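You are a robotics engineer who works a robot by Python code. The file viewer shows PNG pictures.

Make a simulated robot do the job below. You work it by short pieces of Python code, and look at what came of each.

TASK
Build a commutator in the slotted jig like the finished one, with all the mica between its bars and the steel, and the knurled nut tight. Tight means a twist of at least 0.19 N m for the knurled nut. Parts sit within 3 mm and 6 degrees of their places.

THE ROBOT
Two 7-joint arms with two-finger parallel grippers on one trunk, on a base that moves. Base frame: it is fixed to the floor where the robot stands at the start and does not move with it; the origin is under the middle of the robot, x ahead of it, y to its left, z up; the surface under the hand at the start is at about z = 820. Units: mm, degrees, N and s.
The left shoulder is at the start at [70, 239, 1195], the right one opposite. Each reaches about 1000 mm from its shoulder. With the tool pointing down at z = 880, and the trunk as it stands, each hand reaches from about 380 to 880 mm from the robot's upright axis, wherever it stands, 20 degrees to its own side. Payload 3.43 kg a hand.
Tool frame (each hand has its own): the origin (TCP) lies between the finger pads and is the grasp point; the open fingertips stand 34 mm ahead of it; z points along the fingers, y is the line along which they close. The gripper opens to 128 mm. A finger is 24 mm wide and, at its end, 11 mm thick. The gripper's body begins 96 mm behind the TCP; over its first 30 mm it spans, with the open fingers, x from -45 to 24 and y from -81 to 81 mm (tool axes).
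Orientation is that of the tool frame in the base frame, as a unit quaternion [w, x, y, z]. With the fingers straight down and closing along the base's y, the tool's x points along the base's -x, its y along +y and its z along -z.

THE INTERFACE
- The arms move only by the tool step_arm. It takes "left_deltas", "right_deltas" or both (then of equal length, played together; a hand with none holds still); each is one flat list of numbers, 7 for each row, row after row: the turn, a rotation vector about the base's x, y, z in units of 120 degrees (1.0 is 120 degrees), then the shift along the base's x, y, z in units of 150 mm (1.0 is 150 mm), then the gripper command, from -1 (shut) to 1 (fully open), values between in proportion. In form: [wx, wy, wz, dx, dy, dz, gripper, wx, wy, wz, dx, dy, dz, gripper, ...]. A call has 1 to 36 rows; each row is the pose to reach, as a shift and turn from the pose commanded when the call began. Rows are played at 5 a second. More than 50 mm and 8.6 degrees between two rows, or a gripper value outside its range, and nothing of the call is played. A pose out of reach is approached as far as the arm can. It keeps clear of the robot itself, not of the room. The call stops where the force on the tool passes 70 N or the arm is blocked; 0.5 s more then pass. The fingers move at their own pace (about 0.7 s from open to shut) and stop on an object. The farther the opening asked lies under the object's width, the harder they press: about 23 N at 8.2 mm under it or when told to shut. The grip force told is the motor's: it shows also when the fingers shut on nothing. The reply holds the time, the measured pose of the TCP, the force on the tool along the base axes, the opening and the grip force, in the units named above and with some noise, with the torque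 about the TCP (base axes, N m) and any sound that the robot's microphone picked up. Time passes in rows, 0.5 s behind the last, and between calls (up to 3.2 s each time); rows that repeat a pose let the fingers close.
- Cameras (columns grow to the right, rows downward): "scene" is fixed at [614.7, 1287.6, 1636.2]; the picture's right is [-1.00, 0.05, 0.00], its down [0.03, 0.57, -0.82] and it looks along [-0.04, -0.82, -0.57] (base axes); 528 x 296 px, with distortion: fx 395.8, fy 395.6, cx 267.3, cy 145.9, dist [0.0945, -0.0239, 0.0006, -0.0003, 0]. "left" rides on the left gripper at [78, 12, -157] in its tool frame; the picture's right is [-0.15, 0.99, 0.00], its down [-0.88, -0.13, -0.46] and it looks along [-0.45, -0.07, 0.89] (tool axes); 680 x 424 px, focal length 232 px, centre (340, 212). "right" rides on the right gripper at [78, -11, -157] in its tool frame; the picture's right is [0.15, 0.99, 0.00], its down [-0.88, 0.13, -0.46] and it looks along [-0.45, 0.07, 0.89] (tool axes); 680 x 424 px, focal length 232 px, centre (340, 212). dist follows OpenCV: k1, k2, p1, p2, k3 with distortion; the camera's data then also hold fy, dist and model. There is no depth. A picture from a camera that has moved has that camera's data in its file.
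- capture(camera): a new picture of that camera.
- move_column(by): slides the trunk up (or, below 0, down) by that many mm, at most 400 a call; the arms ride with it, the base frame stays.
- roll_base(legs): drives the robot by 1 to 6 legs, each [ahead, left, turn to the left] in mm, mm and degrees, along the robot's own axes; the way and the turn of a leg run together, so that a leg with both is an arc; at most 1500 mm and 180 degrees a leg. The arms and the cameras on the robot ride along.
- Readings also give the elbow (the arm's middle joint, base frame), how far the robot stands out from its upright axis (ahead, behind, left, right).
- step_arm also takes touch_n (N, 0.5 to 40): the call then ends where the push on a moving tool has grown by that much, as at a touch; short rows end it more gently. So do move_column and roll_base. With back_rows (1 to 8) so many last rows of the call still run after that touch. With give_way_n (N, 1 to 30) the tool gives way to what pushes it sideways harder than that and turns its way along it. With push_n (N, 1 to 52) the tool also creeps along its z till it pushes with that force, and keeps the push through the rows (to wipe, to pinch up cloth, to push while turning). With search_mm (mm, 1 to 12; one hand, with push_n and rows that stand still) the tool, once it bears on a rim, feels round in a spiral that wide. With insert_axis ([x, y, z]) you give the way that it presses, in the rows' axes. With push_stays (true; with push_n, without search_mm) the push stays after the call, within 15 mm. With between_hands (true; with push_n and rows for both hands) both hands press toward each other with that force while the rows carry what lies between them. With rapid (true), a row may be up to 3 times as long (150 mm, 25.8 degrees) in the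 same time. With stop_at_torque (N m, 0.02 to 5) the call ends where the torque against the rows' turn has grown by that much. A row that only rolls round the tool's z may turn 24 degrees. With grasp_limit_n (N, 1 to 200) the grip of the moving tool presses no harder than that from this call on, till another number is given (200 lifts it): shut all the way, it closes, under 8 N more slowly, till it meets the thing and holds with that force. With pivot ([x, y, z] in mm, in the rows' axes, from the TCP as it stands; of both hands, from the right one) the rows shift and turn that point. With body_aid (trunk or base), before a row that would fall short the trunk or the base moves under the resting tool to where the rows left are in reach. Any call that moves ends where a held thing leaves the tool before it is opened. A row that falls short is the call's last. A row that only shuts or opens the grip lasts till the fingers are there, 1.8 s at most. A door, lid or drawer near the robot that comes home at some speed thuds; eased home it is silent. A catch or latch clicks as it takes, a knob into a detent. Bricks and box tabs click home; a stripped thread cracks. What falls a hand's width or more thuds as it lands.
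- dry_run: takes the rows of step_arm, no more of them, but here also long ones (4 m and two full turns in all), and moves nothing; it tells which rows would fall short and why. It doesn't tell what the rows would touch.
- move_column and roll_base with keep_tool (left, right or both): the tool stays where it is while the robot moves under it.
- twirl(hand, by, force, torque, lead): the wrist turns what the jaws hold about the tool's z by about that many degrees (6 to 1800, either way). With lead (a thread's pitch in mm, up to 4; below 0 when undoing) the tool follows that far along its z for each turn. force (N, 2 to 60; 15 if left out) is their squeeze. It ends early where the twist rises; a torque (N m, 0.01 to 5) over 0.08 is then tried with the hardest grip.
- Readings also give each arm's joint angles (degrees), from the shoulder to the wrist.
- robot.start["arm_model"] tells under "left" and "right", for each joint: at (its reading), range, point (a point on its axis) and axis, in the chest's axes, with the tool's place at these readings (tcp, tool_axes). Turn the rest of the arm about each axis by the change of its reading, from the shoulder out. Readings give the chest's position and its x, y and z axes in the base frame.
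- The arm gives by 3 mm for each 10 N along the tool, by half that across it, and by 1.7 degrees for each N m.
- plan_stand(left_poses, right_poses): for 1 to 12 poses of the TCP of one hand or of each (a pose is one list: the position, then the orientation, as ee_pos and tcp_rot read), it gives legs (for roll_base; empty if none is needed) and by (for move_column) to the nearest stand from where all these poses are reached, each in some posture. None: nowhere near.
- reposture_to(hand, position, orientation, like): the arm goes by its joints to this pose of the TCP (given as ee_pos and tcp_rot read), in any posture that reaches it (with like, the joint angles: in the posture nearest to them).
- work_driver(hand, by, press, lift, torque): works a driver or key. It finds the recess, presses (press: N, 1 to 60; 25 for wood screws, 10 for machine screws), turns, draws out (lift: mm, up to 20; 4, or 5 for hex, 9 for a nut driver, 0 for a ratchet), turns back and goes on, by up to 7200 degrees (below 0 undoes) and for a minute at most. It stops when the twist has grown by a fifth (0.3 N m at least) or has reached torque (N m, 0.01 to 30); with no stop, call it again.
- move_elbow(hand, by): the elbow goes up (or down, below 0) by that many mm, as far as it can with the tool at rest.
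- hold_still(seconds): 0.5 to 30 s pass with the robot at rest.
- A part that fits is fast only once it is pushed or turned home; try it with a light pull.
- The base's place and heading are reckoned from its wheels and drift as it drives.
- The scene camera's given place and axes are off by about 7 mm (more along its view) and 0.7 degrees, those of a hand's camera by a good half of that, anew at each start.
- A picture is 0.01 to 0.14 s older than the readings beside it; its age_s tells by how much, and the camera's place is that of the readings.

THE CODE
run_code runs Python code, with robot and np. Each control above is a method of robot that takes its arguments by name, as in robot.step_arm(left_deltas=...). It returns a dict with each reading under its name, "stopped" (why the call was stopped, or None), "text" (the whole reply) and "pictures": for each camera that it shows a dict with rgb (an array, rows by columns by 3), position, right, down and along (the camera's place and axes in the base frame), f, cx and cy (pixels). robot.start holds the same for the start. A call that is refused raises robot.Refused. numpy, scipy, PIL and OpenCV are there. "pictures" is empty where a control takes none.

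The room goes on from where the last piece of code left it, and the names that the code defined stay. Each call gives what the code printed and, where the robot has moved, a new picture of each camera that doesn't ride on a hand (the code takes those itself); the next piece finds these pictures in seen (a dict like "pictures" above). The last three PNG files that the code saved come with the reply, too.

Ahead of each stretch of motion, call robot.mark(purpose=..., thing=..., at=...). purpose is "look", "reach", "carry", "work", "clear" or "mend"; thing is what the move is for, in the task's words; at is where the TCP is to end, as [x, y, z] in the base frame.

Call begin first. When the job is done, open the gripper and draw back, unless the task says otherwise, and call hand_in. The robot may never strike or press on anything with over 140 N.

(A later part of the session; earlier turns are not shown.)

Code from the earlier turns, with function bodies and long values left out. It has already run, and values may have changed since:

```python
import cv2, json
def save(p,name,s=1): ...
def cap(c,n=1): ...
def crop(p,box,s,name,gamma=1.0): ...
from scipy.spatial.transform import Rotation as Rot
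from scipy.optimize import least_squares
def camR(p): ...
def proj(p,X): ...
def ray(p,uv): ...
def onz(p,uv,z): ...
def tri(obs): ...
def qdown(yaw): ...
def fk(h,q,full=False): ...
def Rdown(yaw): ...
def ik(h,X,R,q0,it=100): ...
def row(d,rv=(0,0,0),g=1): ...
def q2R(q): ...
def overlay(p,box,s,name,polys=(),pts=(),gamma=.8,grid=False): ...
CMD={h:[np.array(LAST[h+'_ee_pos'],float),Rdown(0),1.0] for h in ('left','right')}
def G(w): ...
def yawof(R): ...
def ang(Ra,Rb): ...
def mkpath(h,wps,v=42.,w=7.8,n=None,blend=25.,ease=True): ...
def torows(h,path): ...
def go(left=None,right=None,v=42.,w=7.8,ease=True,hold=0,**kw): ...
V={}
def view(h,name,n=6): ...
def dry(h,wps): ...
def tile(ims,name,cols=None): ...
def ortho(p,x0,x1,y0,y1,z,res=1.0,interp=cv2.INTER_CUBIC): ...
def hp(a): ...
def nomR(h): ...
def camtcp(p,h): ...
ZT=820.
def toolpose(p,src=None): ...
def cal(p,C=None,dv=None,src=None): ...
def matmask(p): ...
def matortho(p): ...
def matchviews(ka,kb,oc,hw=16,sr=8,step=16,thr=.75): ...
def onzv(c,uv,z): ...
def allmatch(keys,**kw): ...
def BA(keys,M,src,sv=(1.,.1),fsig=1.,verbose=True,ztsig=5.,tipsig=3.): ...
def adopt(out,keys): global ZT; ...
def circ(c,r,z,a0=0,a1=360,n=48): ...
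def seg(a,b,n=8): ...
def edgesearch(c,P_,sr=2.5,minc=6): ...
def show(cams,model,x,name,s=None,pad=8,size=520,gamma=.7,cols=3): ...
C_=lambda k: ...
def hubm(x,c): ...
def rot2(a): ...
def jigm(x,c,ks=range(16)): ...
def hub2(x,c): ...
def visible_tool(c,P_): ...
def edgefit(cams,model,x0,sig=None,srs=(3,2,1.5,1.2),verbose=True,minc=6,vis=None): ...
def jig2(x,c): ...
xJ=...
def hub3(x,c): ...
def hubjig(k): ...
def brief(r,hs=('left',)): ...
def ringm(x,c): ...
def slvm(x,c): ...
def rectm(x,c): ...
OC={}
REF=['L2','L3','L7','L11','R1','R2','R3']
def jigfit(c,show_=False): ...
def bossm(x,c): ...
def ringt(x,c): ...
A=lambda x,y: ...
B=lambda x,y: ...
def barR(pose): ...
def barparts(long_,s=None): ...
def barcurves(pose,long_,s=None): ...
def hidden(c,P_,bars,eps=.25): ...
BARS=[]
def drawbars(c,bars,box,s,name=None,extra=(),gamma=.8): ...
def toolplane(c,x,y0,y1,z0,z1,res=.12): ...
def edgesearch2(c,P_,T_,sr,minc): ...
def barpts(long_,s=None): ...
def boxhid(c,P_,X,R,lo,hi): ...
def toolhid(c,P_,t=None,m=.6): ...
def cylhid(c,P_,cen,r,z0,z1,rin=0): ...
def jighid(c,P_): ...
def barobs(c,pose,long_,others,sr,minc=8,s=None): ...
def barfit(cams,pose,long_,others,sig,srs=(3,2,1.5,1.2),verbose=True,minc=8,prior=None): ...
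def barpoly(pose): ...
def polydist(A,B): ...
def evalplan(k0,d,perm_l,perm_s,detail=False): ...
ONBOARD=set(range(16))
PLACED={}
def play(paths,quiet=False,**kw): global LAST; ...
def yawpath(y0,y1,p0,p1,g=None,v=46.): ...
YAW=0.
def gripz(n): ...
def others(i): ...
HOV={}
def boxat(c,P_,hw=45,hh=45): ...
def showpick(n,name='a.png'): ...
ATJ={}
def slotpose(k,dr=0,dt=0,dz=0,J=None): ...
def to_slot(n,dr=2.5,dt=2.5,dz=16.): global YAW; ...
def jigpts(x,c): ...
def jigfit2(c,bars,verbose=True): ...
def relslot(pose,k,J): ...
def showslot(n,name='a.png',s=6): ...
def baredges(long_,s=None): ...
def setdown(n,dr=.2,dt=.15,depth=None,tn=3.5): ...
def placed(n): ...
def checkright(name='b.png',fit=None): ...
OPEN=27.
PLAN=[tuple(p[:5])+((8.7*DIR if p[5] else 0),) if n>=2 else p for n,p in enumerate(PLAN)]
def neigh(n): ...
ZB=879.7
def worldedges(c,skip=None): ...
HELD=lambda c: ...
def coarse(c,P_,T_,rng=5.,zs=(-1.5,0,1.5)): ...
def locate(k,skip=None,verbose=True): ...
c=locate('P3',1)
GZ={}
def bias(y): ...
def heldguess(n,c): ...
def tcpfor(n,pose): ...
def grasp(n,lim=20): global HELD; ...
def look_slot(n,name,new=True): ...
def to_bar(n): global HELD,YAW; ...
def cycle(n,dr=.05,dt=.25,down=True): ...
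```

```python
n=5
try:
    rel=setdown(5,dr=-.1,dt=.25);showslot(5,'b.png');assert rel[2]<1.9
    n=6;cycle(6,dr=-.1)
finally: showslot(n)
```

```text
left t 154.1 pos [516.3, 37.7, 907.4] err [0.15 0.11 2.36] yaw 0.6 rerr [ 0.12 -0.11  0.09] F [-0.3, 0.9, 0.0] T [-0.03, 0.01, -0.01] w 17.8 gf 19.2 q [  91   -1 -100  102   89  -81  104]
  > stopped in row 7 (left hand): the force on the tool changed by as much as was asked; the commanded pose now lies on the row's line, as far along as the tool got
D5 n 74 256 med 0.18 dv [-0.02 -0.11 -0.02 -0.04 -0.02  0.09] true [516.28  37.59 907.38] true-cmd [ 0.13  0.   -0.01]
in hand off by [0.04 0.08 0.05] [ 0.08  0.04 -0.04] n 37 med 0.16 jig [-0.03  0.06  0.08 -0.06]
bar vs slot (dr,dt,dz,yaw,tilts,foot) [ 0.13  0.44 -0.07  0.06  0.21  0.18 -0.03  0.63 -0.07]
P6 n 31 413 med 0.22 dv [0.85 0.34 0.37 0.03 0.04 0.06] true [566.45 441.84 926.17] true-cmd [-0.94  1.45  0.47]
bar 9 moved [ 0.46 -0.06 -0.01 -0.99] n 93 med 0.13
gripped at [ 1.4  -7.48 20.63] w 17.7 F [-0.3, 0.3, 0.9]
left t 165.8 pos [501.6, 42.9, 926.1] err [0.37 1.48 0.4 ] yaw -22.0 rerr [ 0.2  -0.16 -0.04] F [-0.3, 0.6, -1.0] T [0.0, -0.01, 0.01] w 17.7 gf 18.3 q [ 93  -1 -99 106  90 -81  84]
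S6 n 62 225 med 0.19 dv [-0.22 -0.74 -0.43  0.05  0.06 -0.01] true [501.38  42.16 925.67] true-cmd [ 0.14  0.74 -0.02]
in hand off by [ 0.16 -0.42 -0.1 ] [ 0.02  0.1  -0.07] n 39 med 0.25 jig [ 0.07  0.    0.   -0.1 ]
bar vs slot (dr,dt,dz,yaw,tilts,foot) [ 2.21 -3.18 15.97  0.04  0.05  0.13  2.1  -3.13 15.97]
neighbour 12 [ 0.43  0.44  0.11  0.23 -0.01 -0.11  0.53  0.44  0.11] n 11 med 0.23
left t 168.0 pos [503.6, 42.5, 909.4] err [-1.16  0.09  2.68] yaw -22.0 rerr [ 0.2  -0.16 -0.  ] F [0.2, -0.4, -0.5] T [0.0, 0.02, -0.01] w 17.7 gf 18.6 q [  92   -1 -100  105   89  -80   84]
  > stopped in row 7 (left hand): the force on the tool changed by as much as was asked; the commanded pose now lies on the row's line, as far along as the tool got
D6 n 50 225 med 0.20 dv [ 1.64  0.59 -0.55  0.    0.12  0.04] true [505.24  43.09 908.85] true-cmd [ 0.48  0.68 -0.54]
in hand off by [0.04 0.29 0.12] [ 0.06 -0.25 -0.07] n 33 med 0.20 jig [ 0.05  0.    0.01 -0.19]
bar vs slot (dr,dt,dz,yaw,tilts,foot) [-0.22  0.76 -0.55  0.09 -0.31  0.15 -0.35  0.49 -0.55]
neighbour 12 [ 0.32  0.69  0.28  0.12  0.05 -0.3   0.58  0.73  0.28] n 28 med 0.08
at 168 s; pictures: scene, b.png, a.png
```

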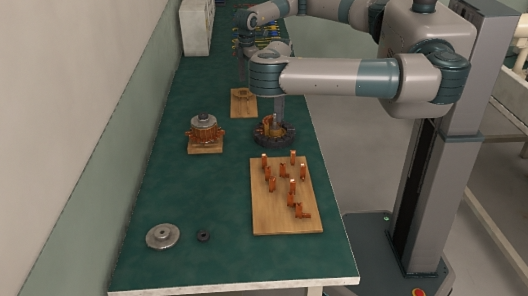

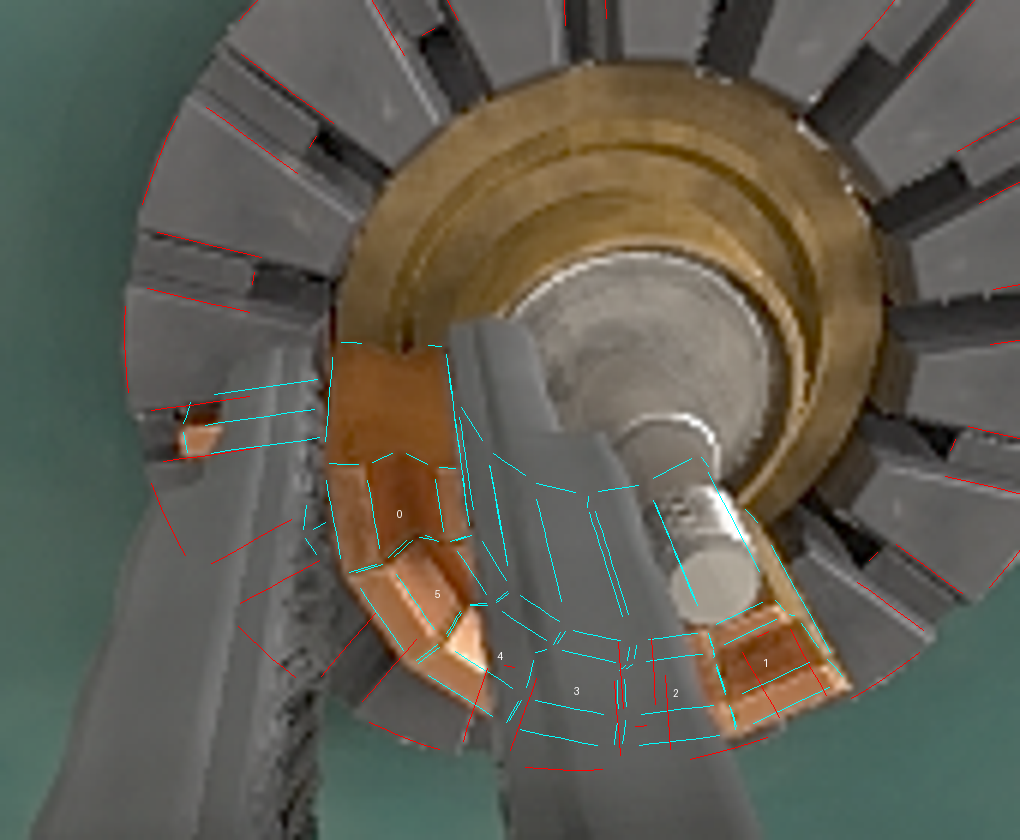

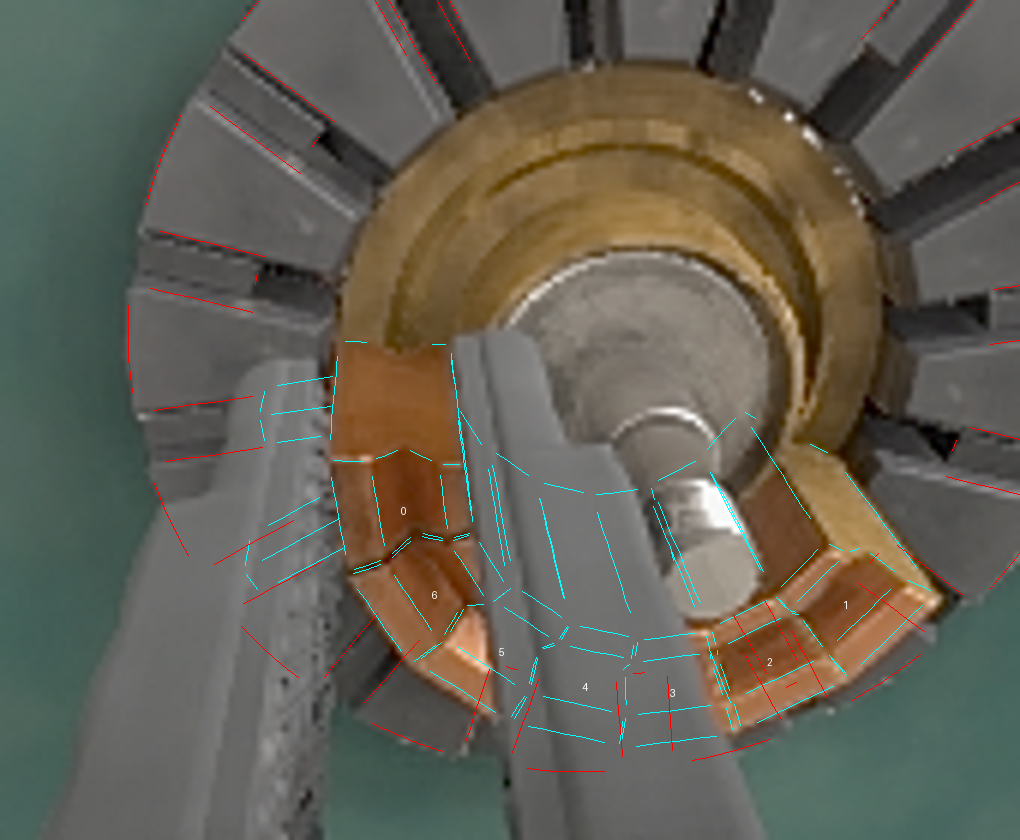

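```python
try:
    for n in(7,8):
        print('--- bar',n+1);cycle(n,dr=-.1,dt=.45)
        if n==7: showslot(n,'b.png')
finally:
    if n in ATJ: showslot(n)
    else: showpick(n)
```

```text
--- bar 8
P7 n 40 339 med 0.21 dv [ 1.45  0.73  1.07 -0.02 -0.01  0.02] true [467.75 256.43 927.57] true-cmd [-0.44  1.2   1.87]
bar 5 moved [-0.05 -0.09 -0.02 -1.46] n 97 med 0.21
gripped at [ 0.22 -7.5  18.62] w 18.0 F [-0.5, -0.4, 1.2]
left t 176.3 pos [490.8, 52.0, 923.4] err [-0.12 -0.53 -0.29] yaw -44.5 rerr [ 0.13 -0.3  -0.04] F [-0.2, 0.1, -0.2] T [0.01, 0.02, -0.03] w 18.0 gf 18.1 q [ 93   0 -99 109  89 -81  64]
S7 n 44 197 med 0.18 dv [ 0.92  1.14 -1.82  0.12  0.12 -0.02] true [491.72  53.14 921.58] true-cmd [ 0.8   0.61 -2.11]
in hand off by [-0.1   0.44  0.2 ] [ 0.08 -0.52 -0.07] n 43 med 0.20 jig [ 0.03  0.01  0.03 -0.26]
bar vs slot (dr,dt,dz,yaw,tilts,foot) [ 1.91 -1.87 14.34  0.1  -0.53  0.29  1.66 -2.33 14.35]
neighbour 11 [ 0.19  0.75  0.09  0.15 -0.01 -0.07  0.25  0.73  0.09] n 12 med 0.14
left t 178.1 pos [494.1, 52.8, 915.8] err [0.66 0.16 9.45] yaw -44.3 rerr [-0.05 -0.72  0.27] F [0.8, -1.8, -1.5] T [-0.09, -0.11, 0.01] w 18.0 gf 18.8 q [  92    0 -100  109   88  -80   64]
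  > stopped in row 6 (left hand): the force on the tool changed by as much as was asked; the commanded pose now lies on the row's line, as far along as the tool got
D7 n 40 197 med 0.21 dv [ 0.38  0.61 -1.62  0.15  0.15 -0.08] true [494.48  53.41 914.18] true-cmd [ 1.04  0.77 -1.61]
in hand off by [0.   0.34 0.06] [ 0.12 -0.18 -0.07] n 43 med 0.23 jig [ 0.06  0.02  0.05 -0.29]
bar vs slot (dr,dt,dz,yaw,tilts,foot) [-0.11 -0.05  6.91  0.22  0.3   0.31 -0.38  0.2   6.91]
neighbour 11 [ 0.19  0.73  0.08  0.13 -0.01 -0.05  0.24  0.72  0.08] n 13 med 0.09
Traceback (most recent call last):
  File "code70", line 4, in <module>
    print('--- bar',n+1);cycle(n,dr=-.1,dt=.45)
                         ~~~~~^^^^^^^^^^^^^^^^^
  File "code68", line 27, in cycle
    assert rel[2]<1.9,'not seated'
           ^^^^^^^^^^
AssertionError: not seated
at 178 s; pictures: scene, a.png
```

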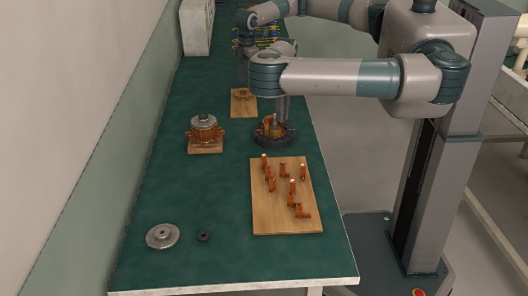

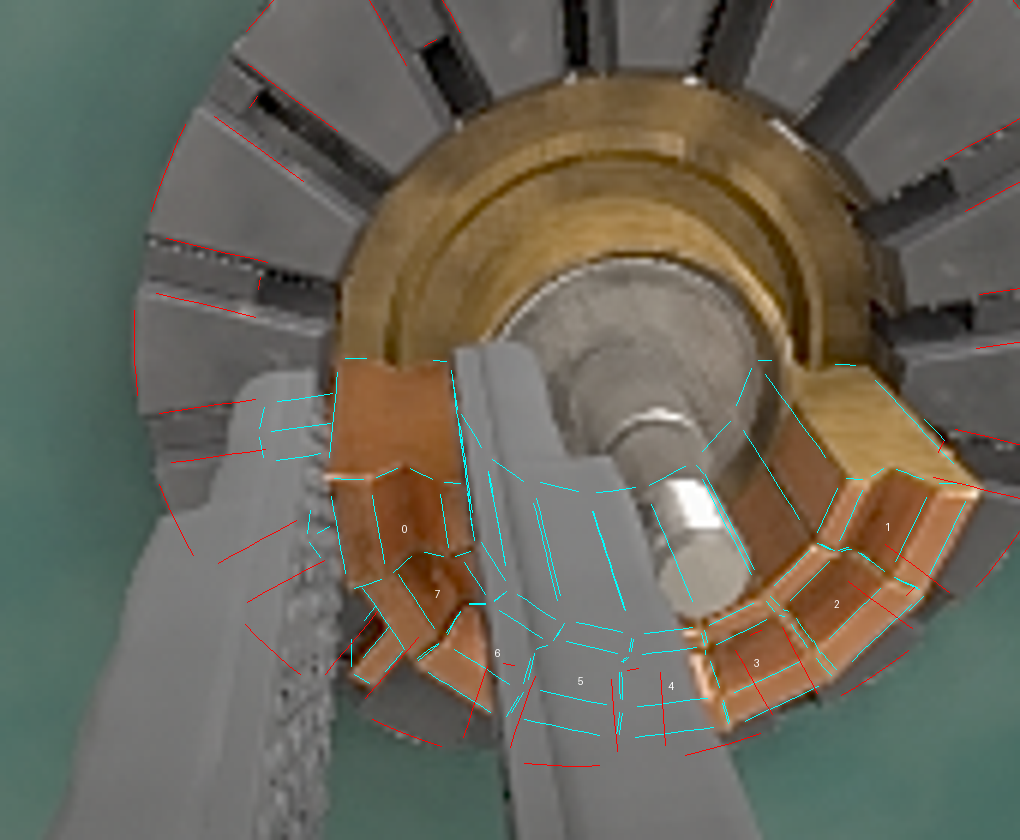

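```python
def nudge(n,dr,dt,depth,up=.3,tn=4.):
    k=PLAN[n][1];p=CMD['left'][0].copy();d=rot2(slotpose(k)[3])@[dr,dt,0];R=CMD['left'][1]
    path=[(p+d+[0,0,up],R,-1.)]+[(p+d-[0,0,z],R,-1.) for z in list(np.arange(1,depth,3.3))+[depth]]
    r=play({'left':path},touch_n=tn);look_slot(n,'D%db'%n);return relslot(ATJ[n][2],k,ATJ[n][1])
CMD['left'][1]=Rdown(PLAN[7][4])
rel=nudge(7,-.1,.6,11);showslot(7)
```

```text
left t 179.9 pos [493.5, 51.9, 908.0] err [-0.44 -0.39  3.21] yaw -44.3 rerr [ 0.17 -0.19  0.17] F [0.7, -0.7, 0.1] T [-0.08, -0.04, 0.0] w 18.0 gf 18.5 q [  91    0 -100  108   88  -80   64]
  > stopped in row 6 (left hand): the force on the tool changed by as much as was asked; the commanded pose now lies on the row's line, as far along as the tool got
D7b n 38 194 med 0.19 dv [ 0.9   0.86 -0.53  0.05  0.1  -0.11] true [494.4   52.76 907.47] true-cmd [ 0.46  0.47 -0.56]
in hand off by [-0.03  0.55  0.2 ] [ 0.14  0.03 -0.1 ] n 39 med 0.15 jig [-0.01 -0.04 -0.05 -0.26]
bar vs slot (dr,dt,dz,yaw,tilts,foot) [0.35 0.46 0.24 0.36 0.01 0.08 0.28 0.47 0.24]
at 180 s; pictures: scene, a.png
```

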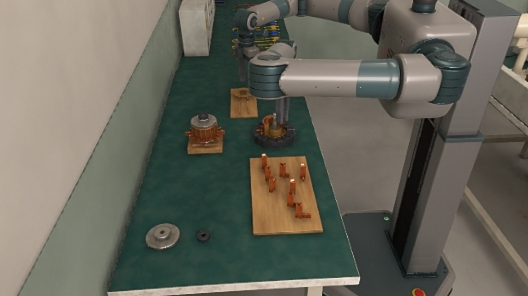

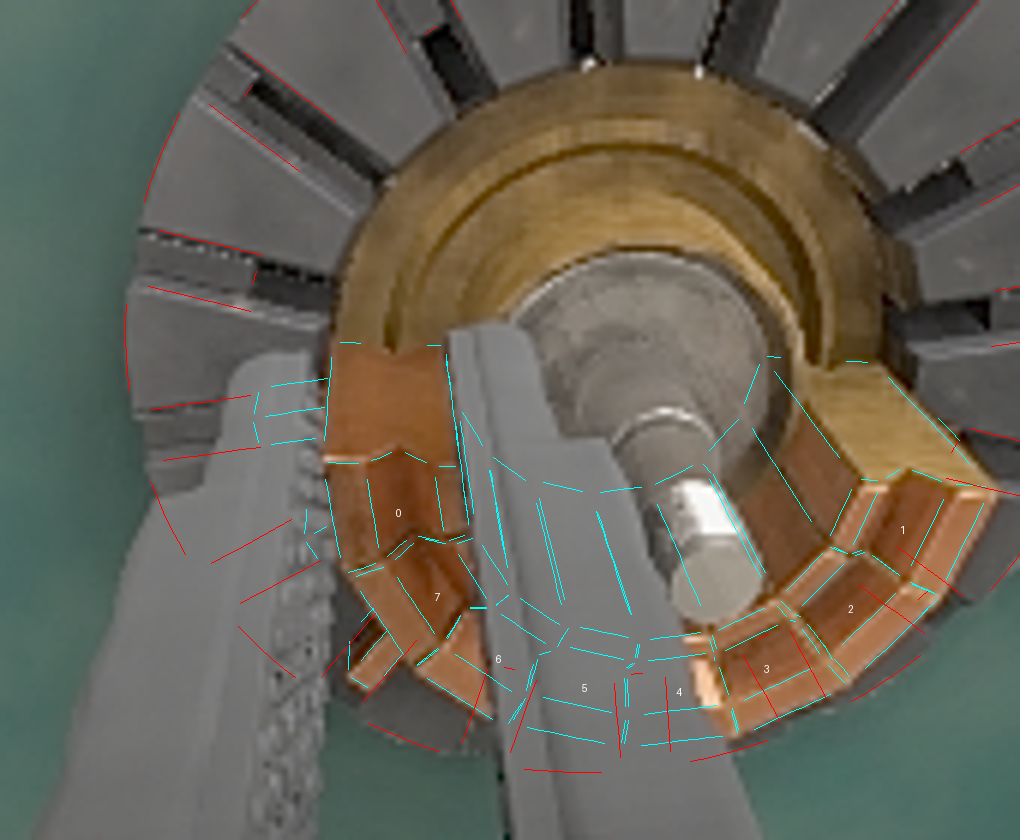

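```python
def run(ns,**kw):
    global n
    try:
        for j,n in enumerate(ns):
            print('--- bar',n+1);cycle(n,**kw)
            if j<len(ns)-1: showslot(n,'b.png')
    finally:
        if n in ATJ: showslot(n)
        else: showpick(n)
run([8,9],dr=-.1,dt=-.45)
```

```text
--- bar 9
P8 n 56 304 med 0.23 dv [0.43 1.36 0.3  0.05 0.06 0.1 ] true [546.83 388.06 927.1 ] true-cmd [0.15 0.33 1.4 ]
bar 10 moved [ 0.07  0.12 -0.01 -0.18] n 98 med 0.16
gripped at [ 0.26 -8.87 19.2 ] w 17.9 F [-0.8, 0.2, 0.0]
left t 190.2 pos [483.7, 67.8, 925.3] err [-1.37 -0.16  1.03] yaw -66.7 rerr [-0.19 -0.29  0.23] F [-0.6, -0.2, -1.6] T [0.0, 0.01, -0.02] w 17.9 gf 18.5 q [ 93   2 -99 112  89 -81  43]
S8 n 44 185 med 0.21 dv [ 0.79 -0.21 -1.22 -0.02  0.12 -0.05] true [484.49  67.59 924.08] true-cmd [-0.58 -0.37 -0.19]
in hand off by [0.08 0.54 0.14] [ 0.1  -0.64 -0.07] n 43 med 0.21 jig [-0.02  0.    0.01  0.03]
bar vs slot (dr,dt,dz,yaw,tilts,foot) [ 3.97 -1.47 15.95  0.32 -0.42  0.13  3.85 -1.84 15.95]
neighbour 10 [ 0.68  0.86  0.1  -0.12  0.05  0.02  0.66  0.91  0.1 ] n 16 med 0.12
left t 192.3 pos [488.5, 67.1, 909.1] err [-1.09 -0.43  3.78] yaw -67.3 rerr [-0.22 -0.13 -0.02] F [-0.9, -0.2, -1.3] T [-0.04, 0.01, -0.02] w 17.9 gf 18.8 q [  92    2 -100  111   87  -80   42]
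  > stopped in row 7 (left hand): the force on the tool changed by as much as was asked; the commanded pose now lies on the row's line, as far along as the tool got
D8 n 39 188 med 0.21 dv [ 1.22  0.34 -1.59  0.03  0.14 -0.08] true [489.72  67.44 907.51] true-cmd [ 0.13 -0.09 -1.58]
in hand off by [0.13 0.49 0.14] [ 0.01 -0.54 -0.06] n 34 med 0.19 jig [ 0.01  0.01  0.02 -0.16]
bar vs slot (dr,dt,dz,yaw,tilts,foot) [-0.56  0.65 -0.43 -0.34 -0.37  0.02 -0.58  0.33 -0.43]
neighbour 10 [ 0.68  0.54  0.04 -0.09 -0.12  0.    0.68  0.44  0.04] n 34 med 0.10
--- bar 10
P9 n 76 57 med 0.12 dv [ 1.97  0.79 -0.73 -0.12  0.16 -0.16] true [488.87 506.29 924.77] true-cmd [ 2.43 -0.94 -0.93]
bar 2 moved [-0.21 -1.01 -0.   -2.54] n 93 med 0.25
gripped at [ 1.13 -9.45 20.31] w 17.6 F [-0.9, -0.2, -0.8]
left t 203.2 pos [485.1, 84.4, 924.6] err [-0.98  0.67 -0.78] yaw -89.5 rerr [-0.49 -0.16 -0.04] F [-0.1, -0.5, 0.0] T [0.0, 0.04, 0.02] w 17.6 gf 18.6 q [ 94   5 -99 114  89 -80  20]
S9 n 69 180 med 0.27 dv [ 1.07  1.07  0.28  0.05  0.09 -0.06] true [486.17  85.47 924.88] true-cmd [ 0.09  1.74 -0.5 ]
in hand off by [ 0.3  -0.06  0.11] [-0.06 -0.82 -0.11] n 50 med 0.25 jig [-0.02 -0.01 -0.03 -0.12]
bar vs slot (dr,dt,dz,yaw,tilts,foot) [ 3.62 -3.53 15.78  0.03 -0.47  0.02  3.61 -3.93 15.78]
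neighbour 9 [-0.58  1.28  0.04 -0.26  0.04  0.12 -0.68  1.31  0.04] n 14 med 0.15
left t 205.3 pos [489.3, 80.6, 910.1] err [-0.53  1.08  3.5 ] yaw -89.5 rerr [-0.49 -0.16 -0.01] F [-0.7, -0.7, -0.3] T [0.02, 0.04, 0.0] w 17.6 gf 19.1 q [  92    4 -100  113   88  -80   19]
  > stopped in row 7 (left hand): the force on the tool changed by as much as was asked; the commanded pose now lies on the row's line, as far along as the tool got
D9 n 55 199 med 0.22 dv [ 1.13  0.91 -1.08  0.04  0.09  0.15] true [490.43  81.51 909.02] true-cmd [ 0.6   2.   -1.08]
in hand off by [0.22 0.03 0.22] [-0.07 -0.74 -0.13] n 38 med 0.24 jig [ 0.03  0.03  0.03 -0.32]
bar vs slot (dr,dt,dz,yaw,tilts,foot) [-0.62  0.59  0.25 -0.04 -0.33 -0.07 -0.56  0.3   0.25]
neighbour 9 [-0.62  0.81  0.04 -0.86 -0.03 -0.04 -0.58  0.79  0.04] n 23 med 0.08
at 205 s; pictures: scene, b.png, a.png
```

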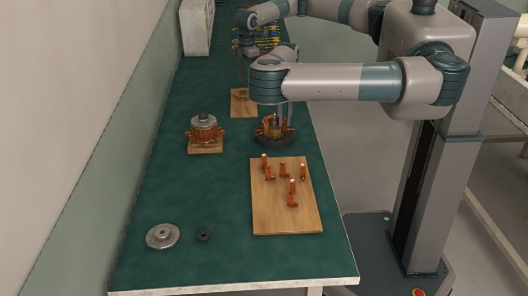

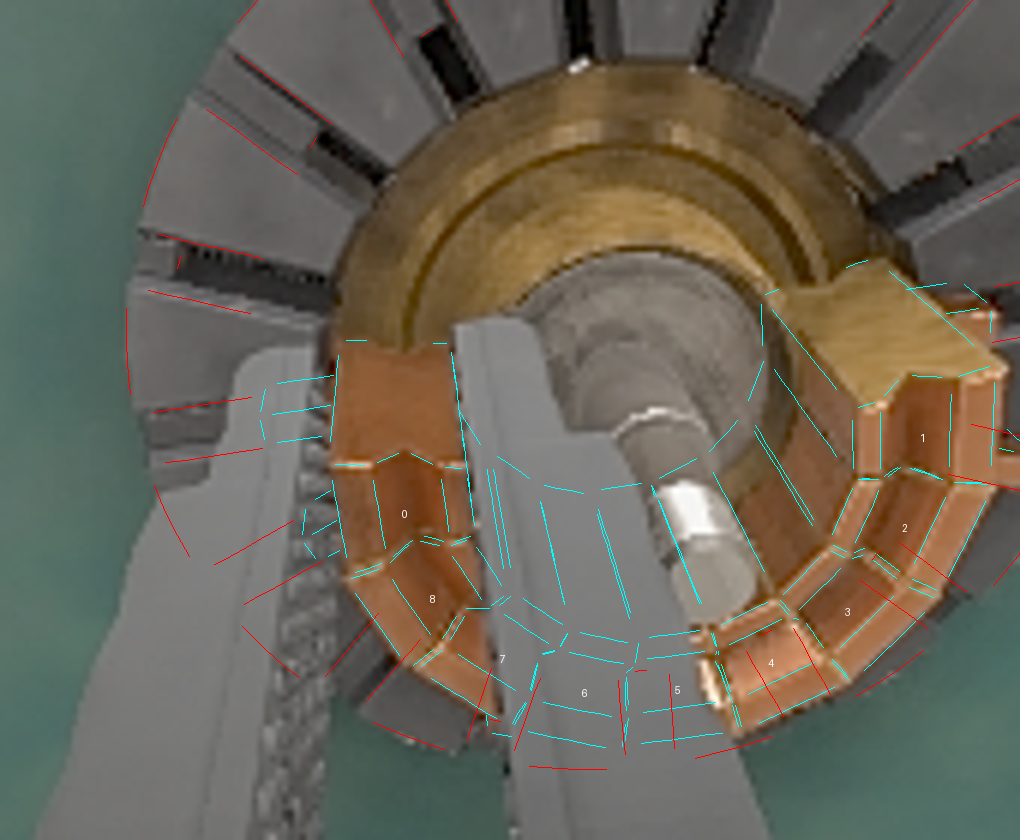

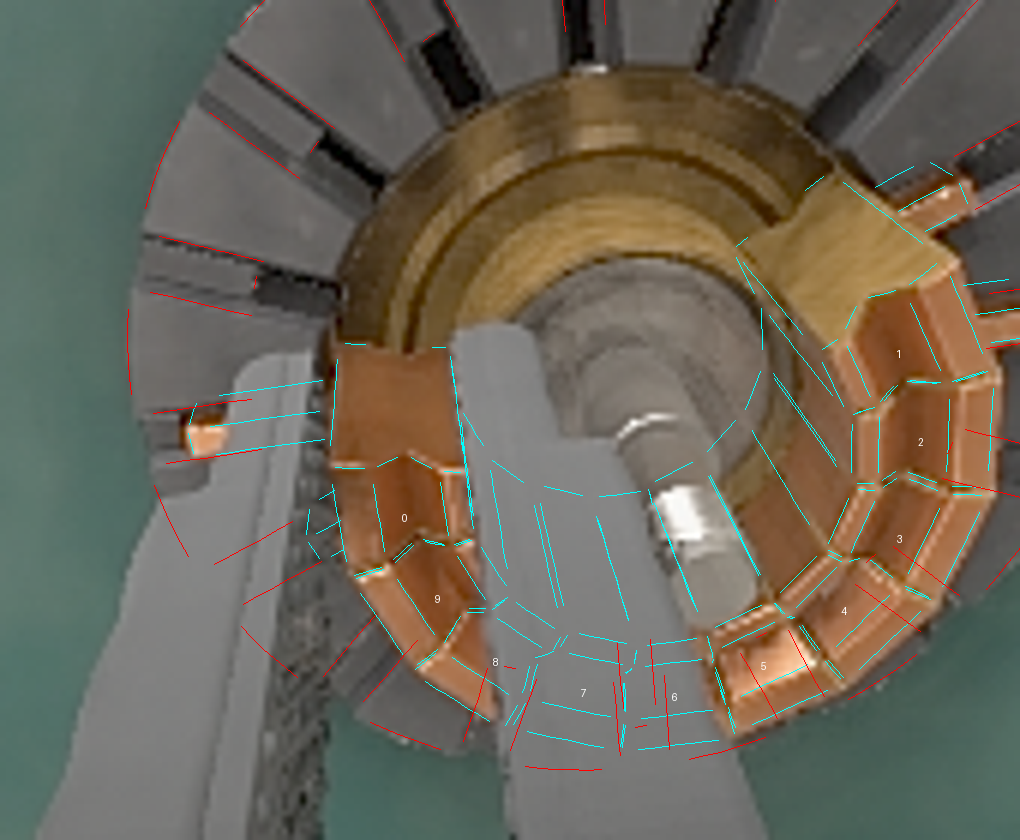

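```python
run([10,11,12],dr=.1,dt=-.45)
```

```text
--- bar 11
P10 n 47 245 med 0.25 dv [ 1.38 -0.04  0.31  0.09  0.02 -0.22] true [561.98 339.36 925.51] true-cmd [-0.6   0.5  -0.19]
bar 11 moved [-0.13 -0.18 -0.   -1.27] n 89 med 0.21
gripped at [ -0.72 -10.    20.16] w 17.7 F [-0.3, 0.4, -0.5]
left t 214.0 pos [492.2, 95.1, 926.1] err [-1.05 -2.68  0.87] yaw -111.6 rerr [-0.41 -0.    0.37] F [0.0, 0.0, -1.2] T [0.04, -0.01, 0.04] w 17.7 gf 19.6 q [ 93   7 -99 115  89 -81  -4]
S10 n 75 201 med 0.22 dv [ 1.26  2.09 -0.37  0.06  0.03  0.01] true [493.46  97.19 925.73] true-cmd [ 0.21 -0.6   0.51]
in hand off by [ 0.7  -0.14  0.07] [-0.   -0.53  0.02] n 40 med 0.20 jig [-0.03  0.02 -0.01 -0.12]
bar vs slot (dr,dt,dz,yaw,tilts,foot) [ 3.62 -0.96 16.76  0.47 -0.19  0.18  3.46 -1.13 16.76]
neighbour 8 [-0.57  1.12  0.03 -0.39  0.06  0.13 -0.69  1.17  0.03] n 13 med 0.18
left t 216.2 pos [494.3, 94.5, 909.3] err [-1.54 -0.59  3.83] yaw -112.2 rerr [-0.41 -0.    0.26] F [0.0, -1.0, -0.1] T [-0.11, 0.0, 0.01] w 17.7 gf 19.1 q [  92    6 -100  114   87  -80   -4]
  > stopped in row 7 (left hand): the force on the tool changed by as much as was asked; the commanded pose now lies on the row's line, as far along as the tool got
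D10 n 66 203 med 0.22 dv [ 2.01  0.56 -0.42  0.02  0.08 -0.01] true [496.31  95.06 908.88] true-cmd [ 0.47 -0.03 -0.45]
in hand off by [ 0.57 -0.03  0.13] [ 0.1  -0.49 -0.02] n 44 med 0.23 jig [-0.04  0.04 -0.04 -0.15]
bar vs slot (dr,dt,dz,yaw,tilts,foot) [ 0.14  0.12  0.03  0.14 -0.02  0.06  0.08  0.11  0.03]
neighbour 8 [-0.72  0.57 -0.08 -0.5   0.05  0.1  -0.81  0.61 -0.08] n 20 med 0.17
--- bar 12
P11 n 33 250 med 0.20 dv [ 1.38  0.21  0.39  0.06  0.08 -0.09] true [519.08 324.31 925.89] true-cmd [ 1.47 -0.19  0.19]
bar 7 moved [-0.56 -0.47 -0.   -2.18] n 86 med 0.22
gripped at [ 0.98 -9.2  19.96] w 17.4 F [0.1, 0.3, 0.1]
left t 224.3 pos [504.0, 106.7, 923.7] err [-0.49 -0.2  -1.33] yaw -134.5 rerr [-0.27 -0.24  0.01] F [0.1, 0.5, -0.9] T [0.01, 0.0, 0.01] w 17.4 gf 18.4 q [ 93   8 -99 114  89 -81 -28]
S11 n 38 206 med 0.22 dv [ 0.59 -0.03 -0.64  0.02 -0.06  0.05] true [504.59 106.67 923.06] true-cmd [ 0.1  -0.23 -1.97]
in hand off by [ 0.66 -0.33  0.02] [ 0.01 -0.73  0.04] n 33 med 0.16 jig [ 0.02 -0.01  0.05  0.06]
bar vs slot (dr,dt,dz,yaw,tilts,foot) [ 3.6  -1.25 13.99  0.2  -0.68  0.41  3.25 -1.83 14.  ]
neighbour 7 [0.35 0.72 0.07 0.18 0.02 0.07 0.29 0.74 0.07] n 14 med 0.11
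left t 226.0 pos [504.6, 102.9, 908.3] err [-0.76 -0.23  0.26] yaw -134.2 rerr [-0.32 -0.13  0.47] F [0.0, 0.5, 0.5] T [-0.01, 0.01, -0.02] w 17.4 gf 18.8 q [  92    8 -100  113   87  -80  -28]
D11 n 34 197 med 0.21 dv [ 1.41 -0.04  0.42  0.08 -0.09  0.1 ] true [506.01 102.86 908.72] true-cmd [ 0.65 -0.26  0.69]
in hand off by [ 0.69 -0.25  0.01] [-0.01 -0.22 -0.03] n 28 med 0.16 jig [ 0.01  0.02  0.   -0.01]
bar vs slot (dr,dt,dz,yaw,tilts,foot) [-0.06  0.6  -0.28  0.23 -0.16  0.27 -0.29  0.46 -0.28]
neighbour 7 [-0.27  0.51  0.19 -0.3   0.18 -0.07 -0.21  0.66  0.19] n 27 med 0.30
--- bar 13
P12 n 64 117 med 0.17 dv [ 0.69  0.25  0.42 -0.01  0.09 -0.17] true [507.29 459.45 926.02] true-cmd [ 1.62 -0.4   0.32]
bar 4 moved [ 0.08  0.05 -0.01 -0.95] n 94 med 0.20
gripped at [ 1.27 -9.54 20.54] w 17.5 F [-0.8, 0.0, 0.0]
left t 236.7 pos [519.9, 112.0, 926.8] err [0.63 0.32 1.19] yaw -156.6 rerr [-0.56 -0.11  0.4 ] F [0.6, 0.3, -1.0] T [0.0, -0.03, 0.02] w 17.5 gf 18.8 q [ 93   9 -98 112  89 -81 -54]
S12 n 40 267 med 0.22 dv [ 0.98 -0.78 -0.69  0.15 -0.07 -0.1 ] true [520.88 111.22 926.11] true-cmd [ 1.61 -0.46  0.5 ]
in hand off by [ 0.34 -0.12  0.07] [ 0.04 -0.37 -0.05] n 40 med 0.24 jig [ 0.16  0.14 -0.04  0.39]
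bar vs slot (dr,dt,dz,yaw,tilts,foot) [ 1.98 -1.86 16.19  0.5  -0.3   0.23  1.79 -2.12 16.19]
neighbour 6 [-0.51  0.96 -0.04  0.21  0.01  0.09 -0.58  0.97 -0.04] n 13 med 0.17
left t 238.8 pos [518.1, 108.0, 909.6] err [ 0.44 -1.1   3.18] yaw -157.2 rerr [-0.36  0.05  0.31] F [0.2, -0.8, -0.5] T [0.01, -0.05, 0.0] w 17.5 gf 18.6 q [  91    9 -100  112   88  -80  -54]
  > stopped in row 7 (left hand): the force on the tool changed by as much as was asked; the commanded pose now lies on the row's line, as far along as the tool got
D12 n 30 262 med 0.20 dv [ 1.01  0.49 -0.35  0.25 -0.03 -0.09] true [519.11 108.49 909.25] true-cmd [ 1.45 -0.6  -0.36]
in hand off by [ 0.38 -0.25  0.05] [-0.01 -0.26 -0.04] n 42 med 0.27 jig [0.12 0.01 0.02 0.33]
bar vs slot (dr,dt,dz,yaw,tilts,foot) [ 0.41  0.57 -0.63 -0.13 -0.18  0.18  0.25  0.42 -0.63]
neighbour 6 [-0.72  0.67 -0.11  0.11  0.07  0.09 -0.8   0.73 -0.11] n 24 med 0.17
at 239 s; pictures: scene, b.png, a.png
```

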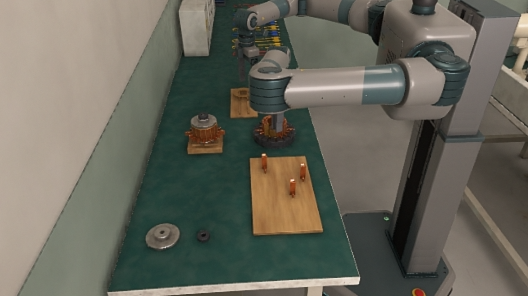

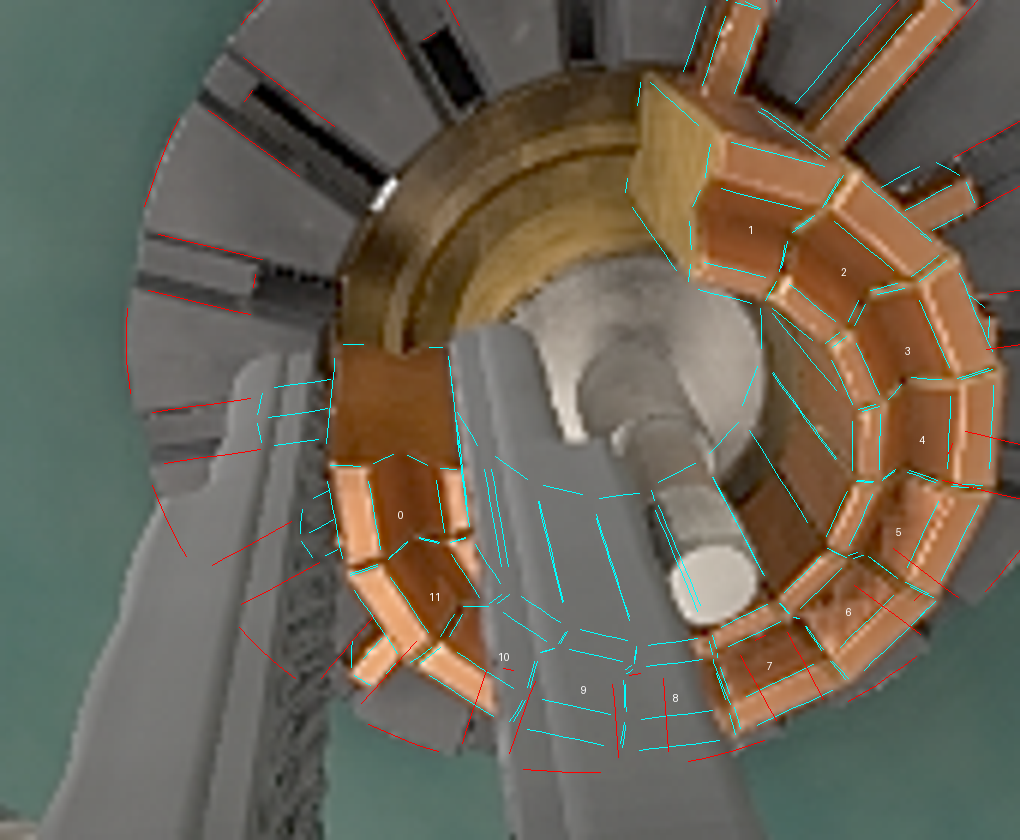

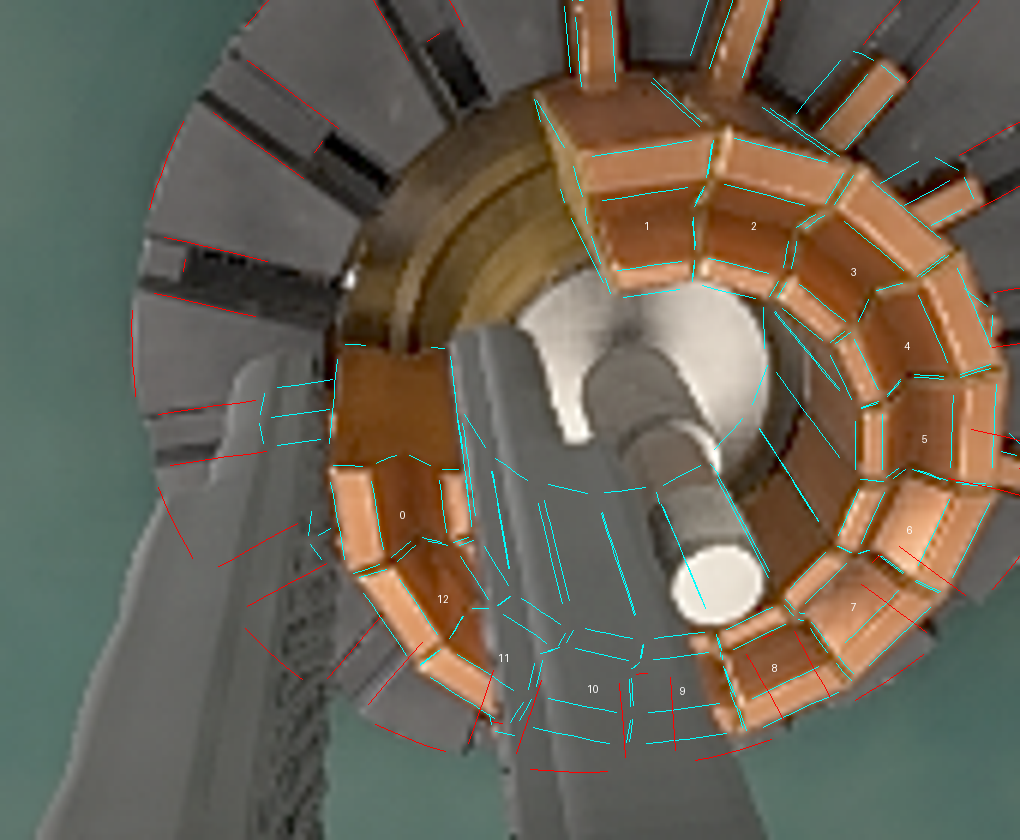

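```python
PLAN[13]=tuple(PLAN[13][:5])+(-7.6,)
n=13
try:
    placed(12);to_bar(13);c,x=HOV[13];assert np.abs((x-BARS[12][0])[:2]).max()<1.5
    grasp(13);to_slot(13,dr=2.5,dt=2.,dz=18.5);neigh(13)
    c,J,x=ATJ[13]
    pose,l=PLACED[1];y=barfit([c],pose+np.r_[J[:2]-xJ[:2],J[3]-xJ[3],0,0,0],l,[(x,1)]+[v for kk,v in PLACED.items() if kk!=1],[1,1,.6,1.5,.7,.7],srs=(2,1.3,1.2),minc=6,verbose=False);print('first bar',relslot(y,1,J),barfit.n)
finally:
    if n in ATJ: showslot(n)
    else: showpick(n)
```

```text
P13 n 94 206 med 0.19 dv [ 1.05 -1.6   1.21  0.23  0.07 -0.05] true [579.35 264.4  926.21] true-cmd [ 1.4  -1.43  0.51]
bar 12 moved [-0.03 -0.08 -0.    0.06] n 101 med 0.22
gripped at [-0.02 -7.08 19.47] w 17.5 F [0.0, -0.2, 0.3]
left t 246.5 pos [530.8, 109.7, 927.5] err [-0.72 -0.55  0.45] yaw -179.2 rerr [-0.58  0.57  0.28] F [-0.6, 0.2, -0.3] T [0.0, 0.0, 0.02] w 17.5 gf 18.4 q [ 92  10 -98 110  90 -82 -79]
S13 n 51 267 med 0.22 dv [ 1.61  1.05 -0.47  0.11 -0.11 -0.06] true [532.41 110.75 927.03] true-cmd [ 0.89  0.5  -0.02]
in hand off by [ 0.34 -0.    0.1 ] [-0.15 -0.74 -0.02] n 43 med 0.14 jig [ 0.17  0.   -0.02  0.03]
bar vs slot (dr,dt,dz,yaw,tilts,foot) [ 3.11 -0.66 18.61  0.16 -0.29  0.24  2.91 -0.91 18.61]
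neighbour 5 [ 0.38  0.29 -0.04 -0.05 -0.03 -0.07  0.44  0.26 -0.04] n 12 med 0.09
first bar [-0.44  0.03 -0.03  0.17 -0.02 -0.7   0.17  0.02 -0.03] 62
at 247 s; pictures: scene, a.png
```

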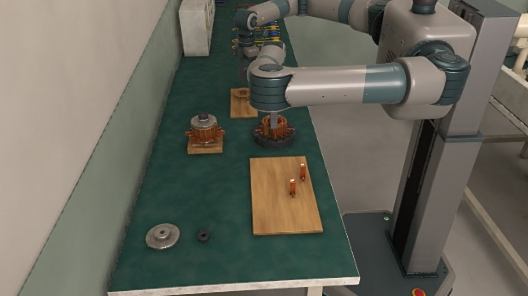

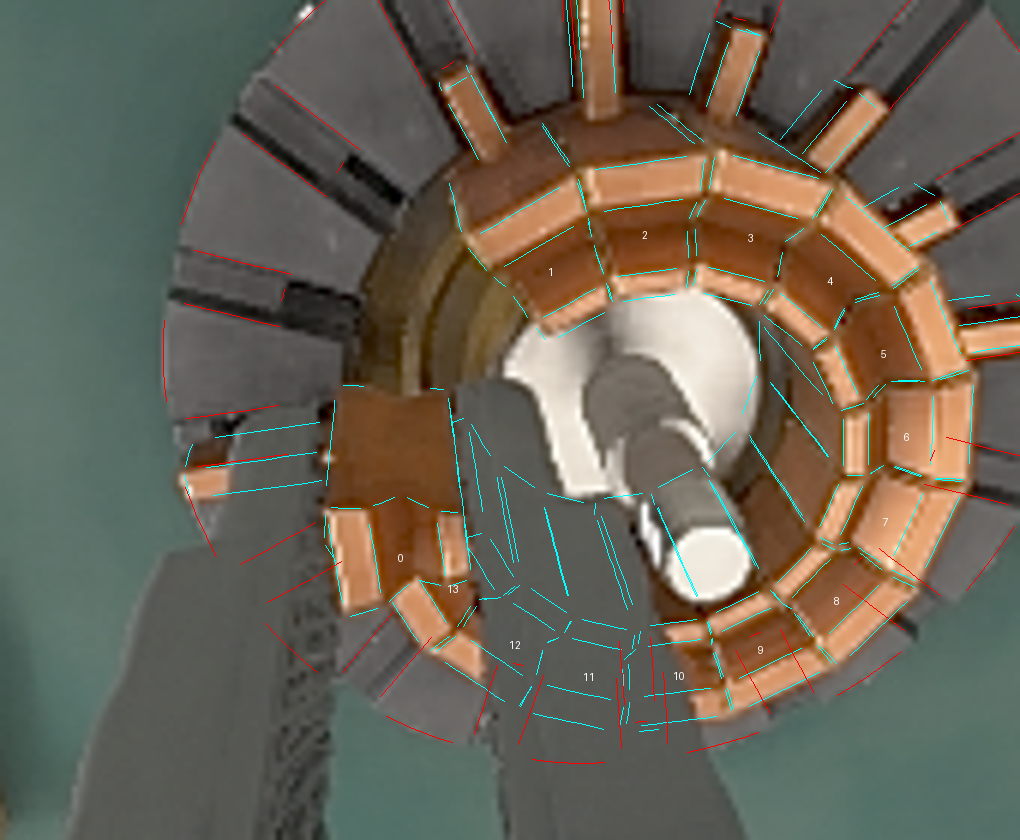

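```python
rel=setdown(13,dr=.1,dt=-.25);neigh(13);showslot(13)
```

```text
left t 248.0 pos [529.6, 107.9, 924.1] err [-0.87  0.53 18.67] yaw -179.2 rerr [-0.57  0.57  0.44] F [-0.6, 0.0, -0.9] T [-0.01, 0.0, -0.01] w 17.5 gf 18.7 q [ 92   9 -98 110  89 -82 -78]
  > stopped in row 5 (left hand): the force on the tool changed by as much as was asked; the commanded pose now lies on the row's line, as far along as the tool got
D13 n 46 264 med 0.23 dv [ 1.22 -0.72 -0.57  0.17 -0.1  -0.06] true [530.82 107.18 923.53] true-cmd [ 0.35 -0.18 -0.54]
in hand off by [ 0.33 -0.04  0.12] [-0.11 -0.69 -0.04] n 44 med 0.16 jig [ 0.14 -0.01 -0.03 -0.09]
bar vs slot (dr,dt,dz,yaw,tilts,foot) [-0.44  0.91 15.25  0.19 -0.22  0.26 -0.67  0.72 15.25]
neighbour 5 [ 0.25  1.15  0.15  0.57 -0.02 -0.06  0.3   1.14  0.15] n 14 med 0.06
at 248 s; pictures: scene, a.png
```

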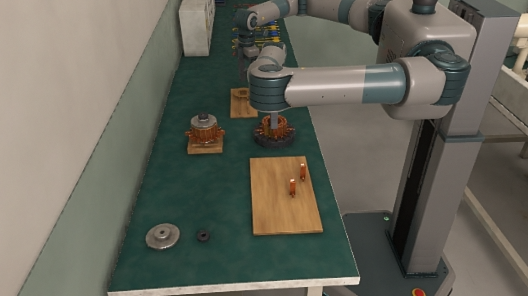

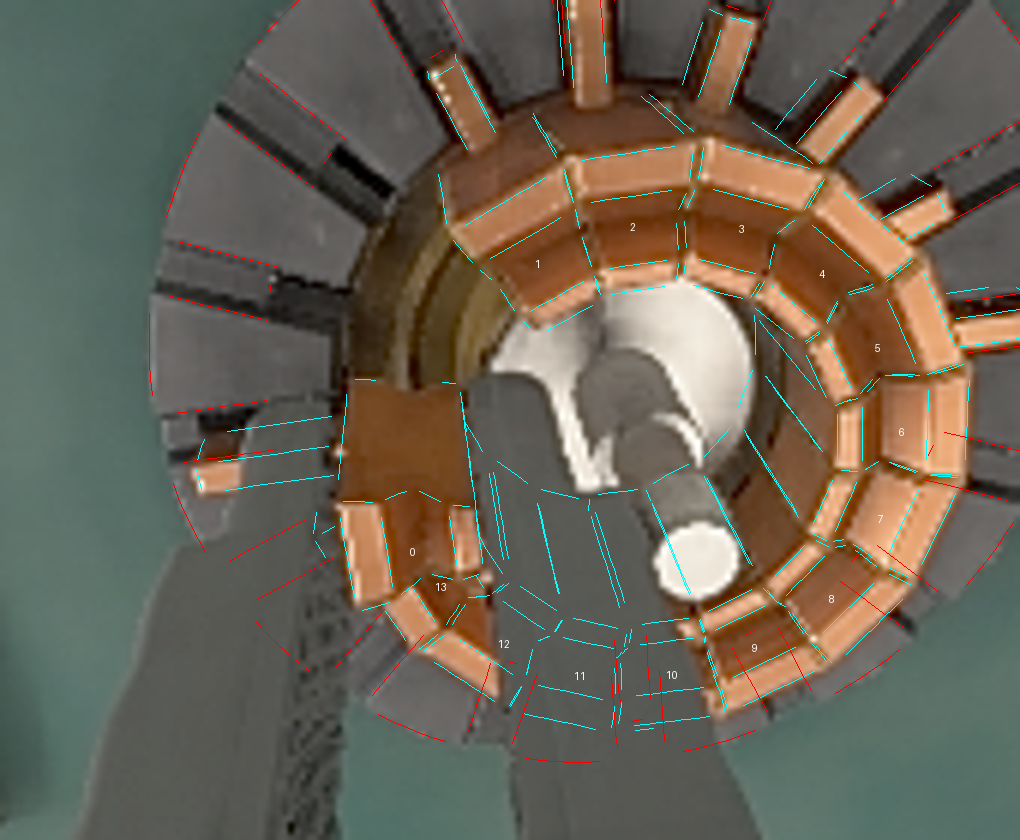

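```python
p=CMD['left'][0].copy();Rk=rot2(slotpose(4)[3]);R=Rdown(PLAN[13][4]-.2)
steps=[(.4,-.8,.5),(.7,-1.3,.2),(.7,-1.3,-2.5),(.7,-1.0,-5),(.6,-.6,-8),(.6,-.5,-11.5),(.6,-.5,-15),(.6,-.5,-18.5)]
r=play({'left':[(p+Rk@s,R,-1.) for s in steps]},touch_n=4)
look_slot(13,'D13b');neigh(13);showslot(13)
```

```text
left t 250.4 pos [530.1, 107.9, 909.0] err [-0.87 -0.07  3.43] yaw -179.5 rerr [-0.46  0.23  0.13] F [-0.2, -0.6, -0.6] T [0.0, 0.02, 0.01] w 17.5 gf 19.0 q [ 90   9 -99 110  87 -81 -78]
  > stopped in row 8 (left hand): the force on the tool changed by as much as was asked; the commanded pose now lies on the row's line, as far along as the tool got
D13b n 33 257 med 0.20 dv [ 1.52 -0.9  -0.37  0.32 -0.05 -0.06] true [531.62 107.   908.63] true-cmd [ 0.65 -0.97 -0.36]
in hand off by [0.35 0.05 0.03] [-0.17 -0.62  0.03] n 38 med 0.21 jig [ 0.08  0.   -0.01  0.1 ]
bar vs slot (dr,dt,dz,yaw,tilts,foot) [-0.55  0.05  0.04 -0.24 -0.36  0.25 -0.77 -0.26  0.04]
neighbour 5 [ 0.07  0.74  0.43  0.08  0.19 -0.19  0.23  0.9   0.43] n 33 med 0.12
at 250 s; pictures: scene, a.png
```

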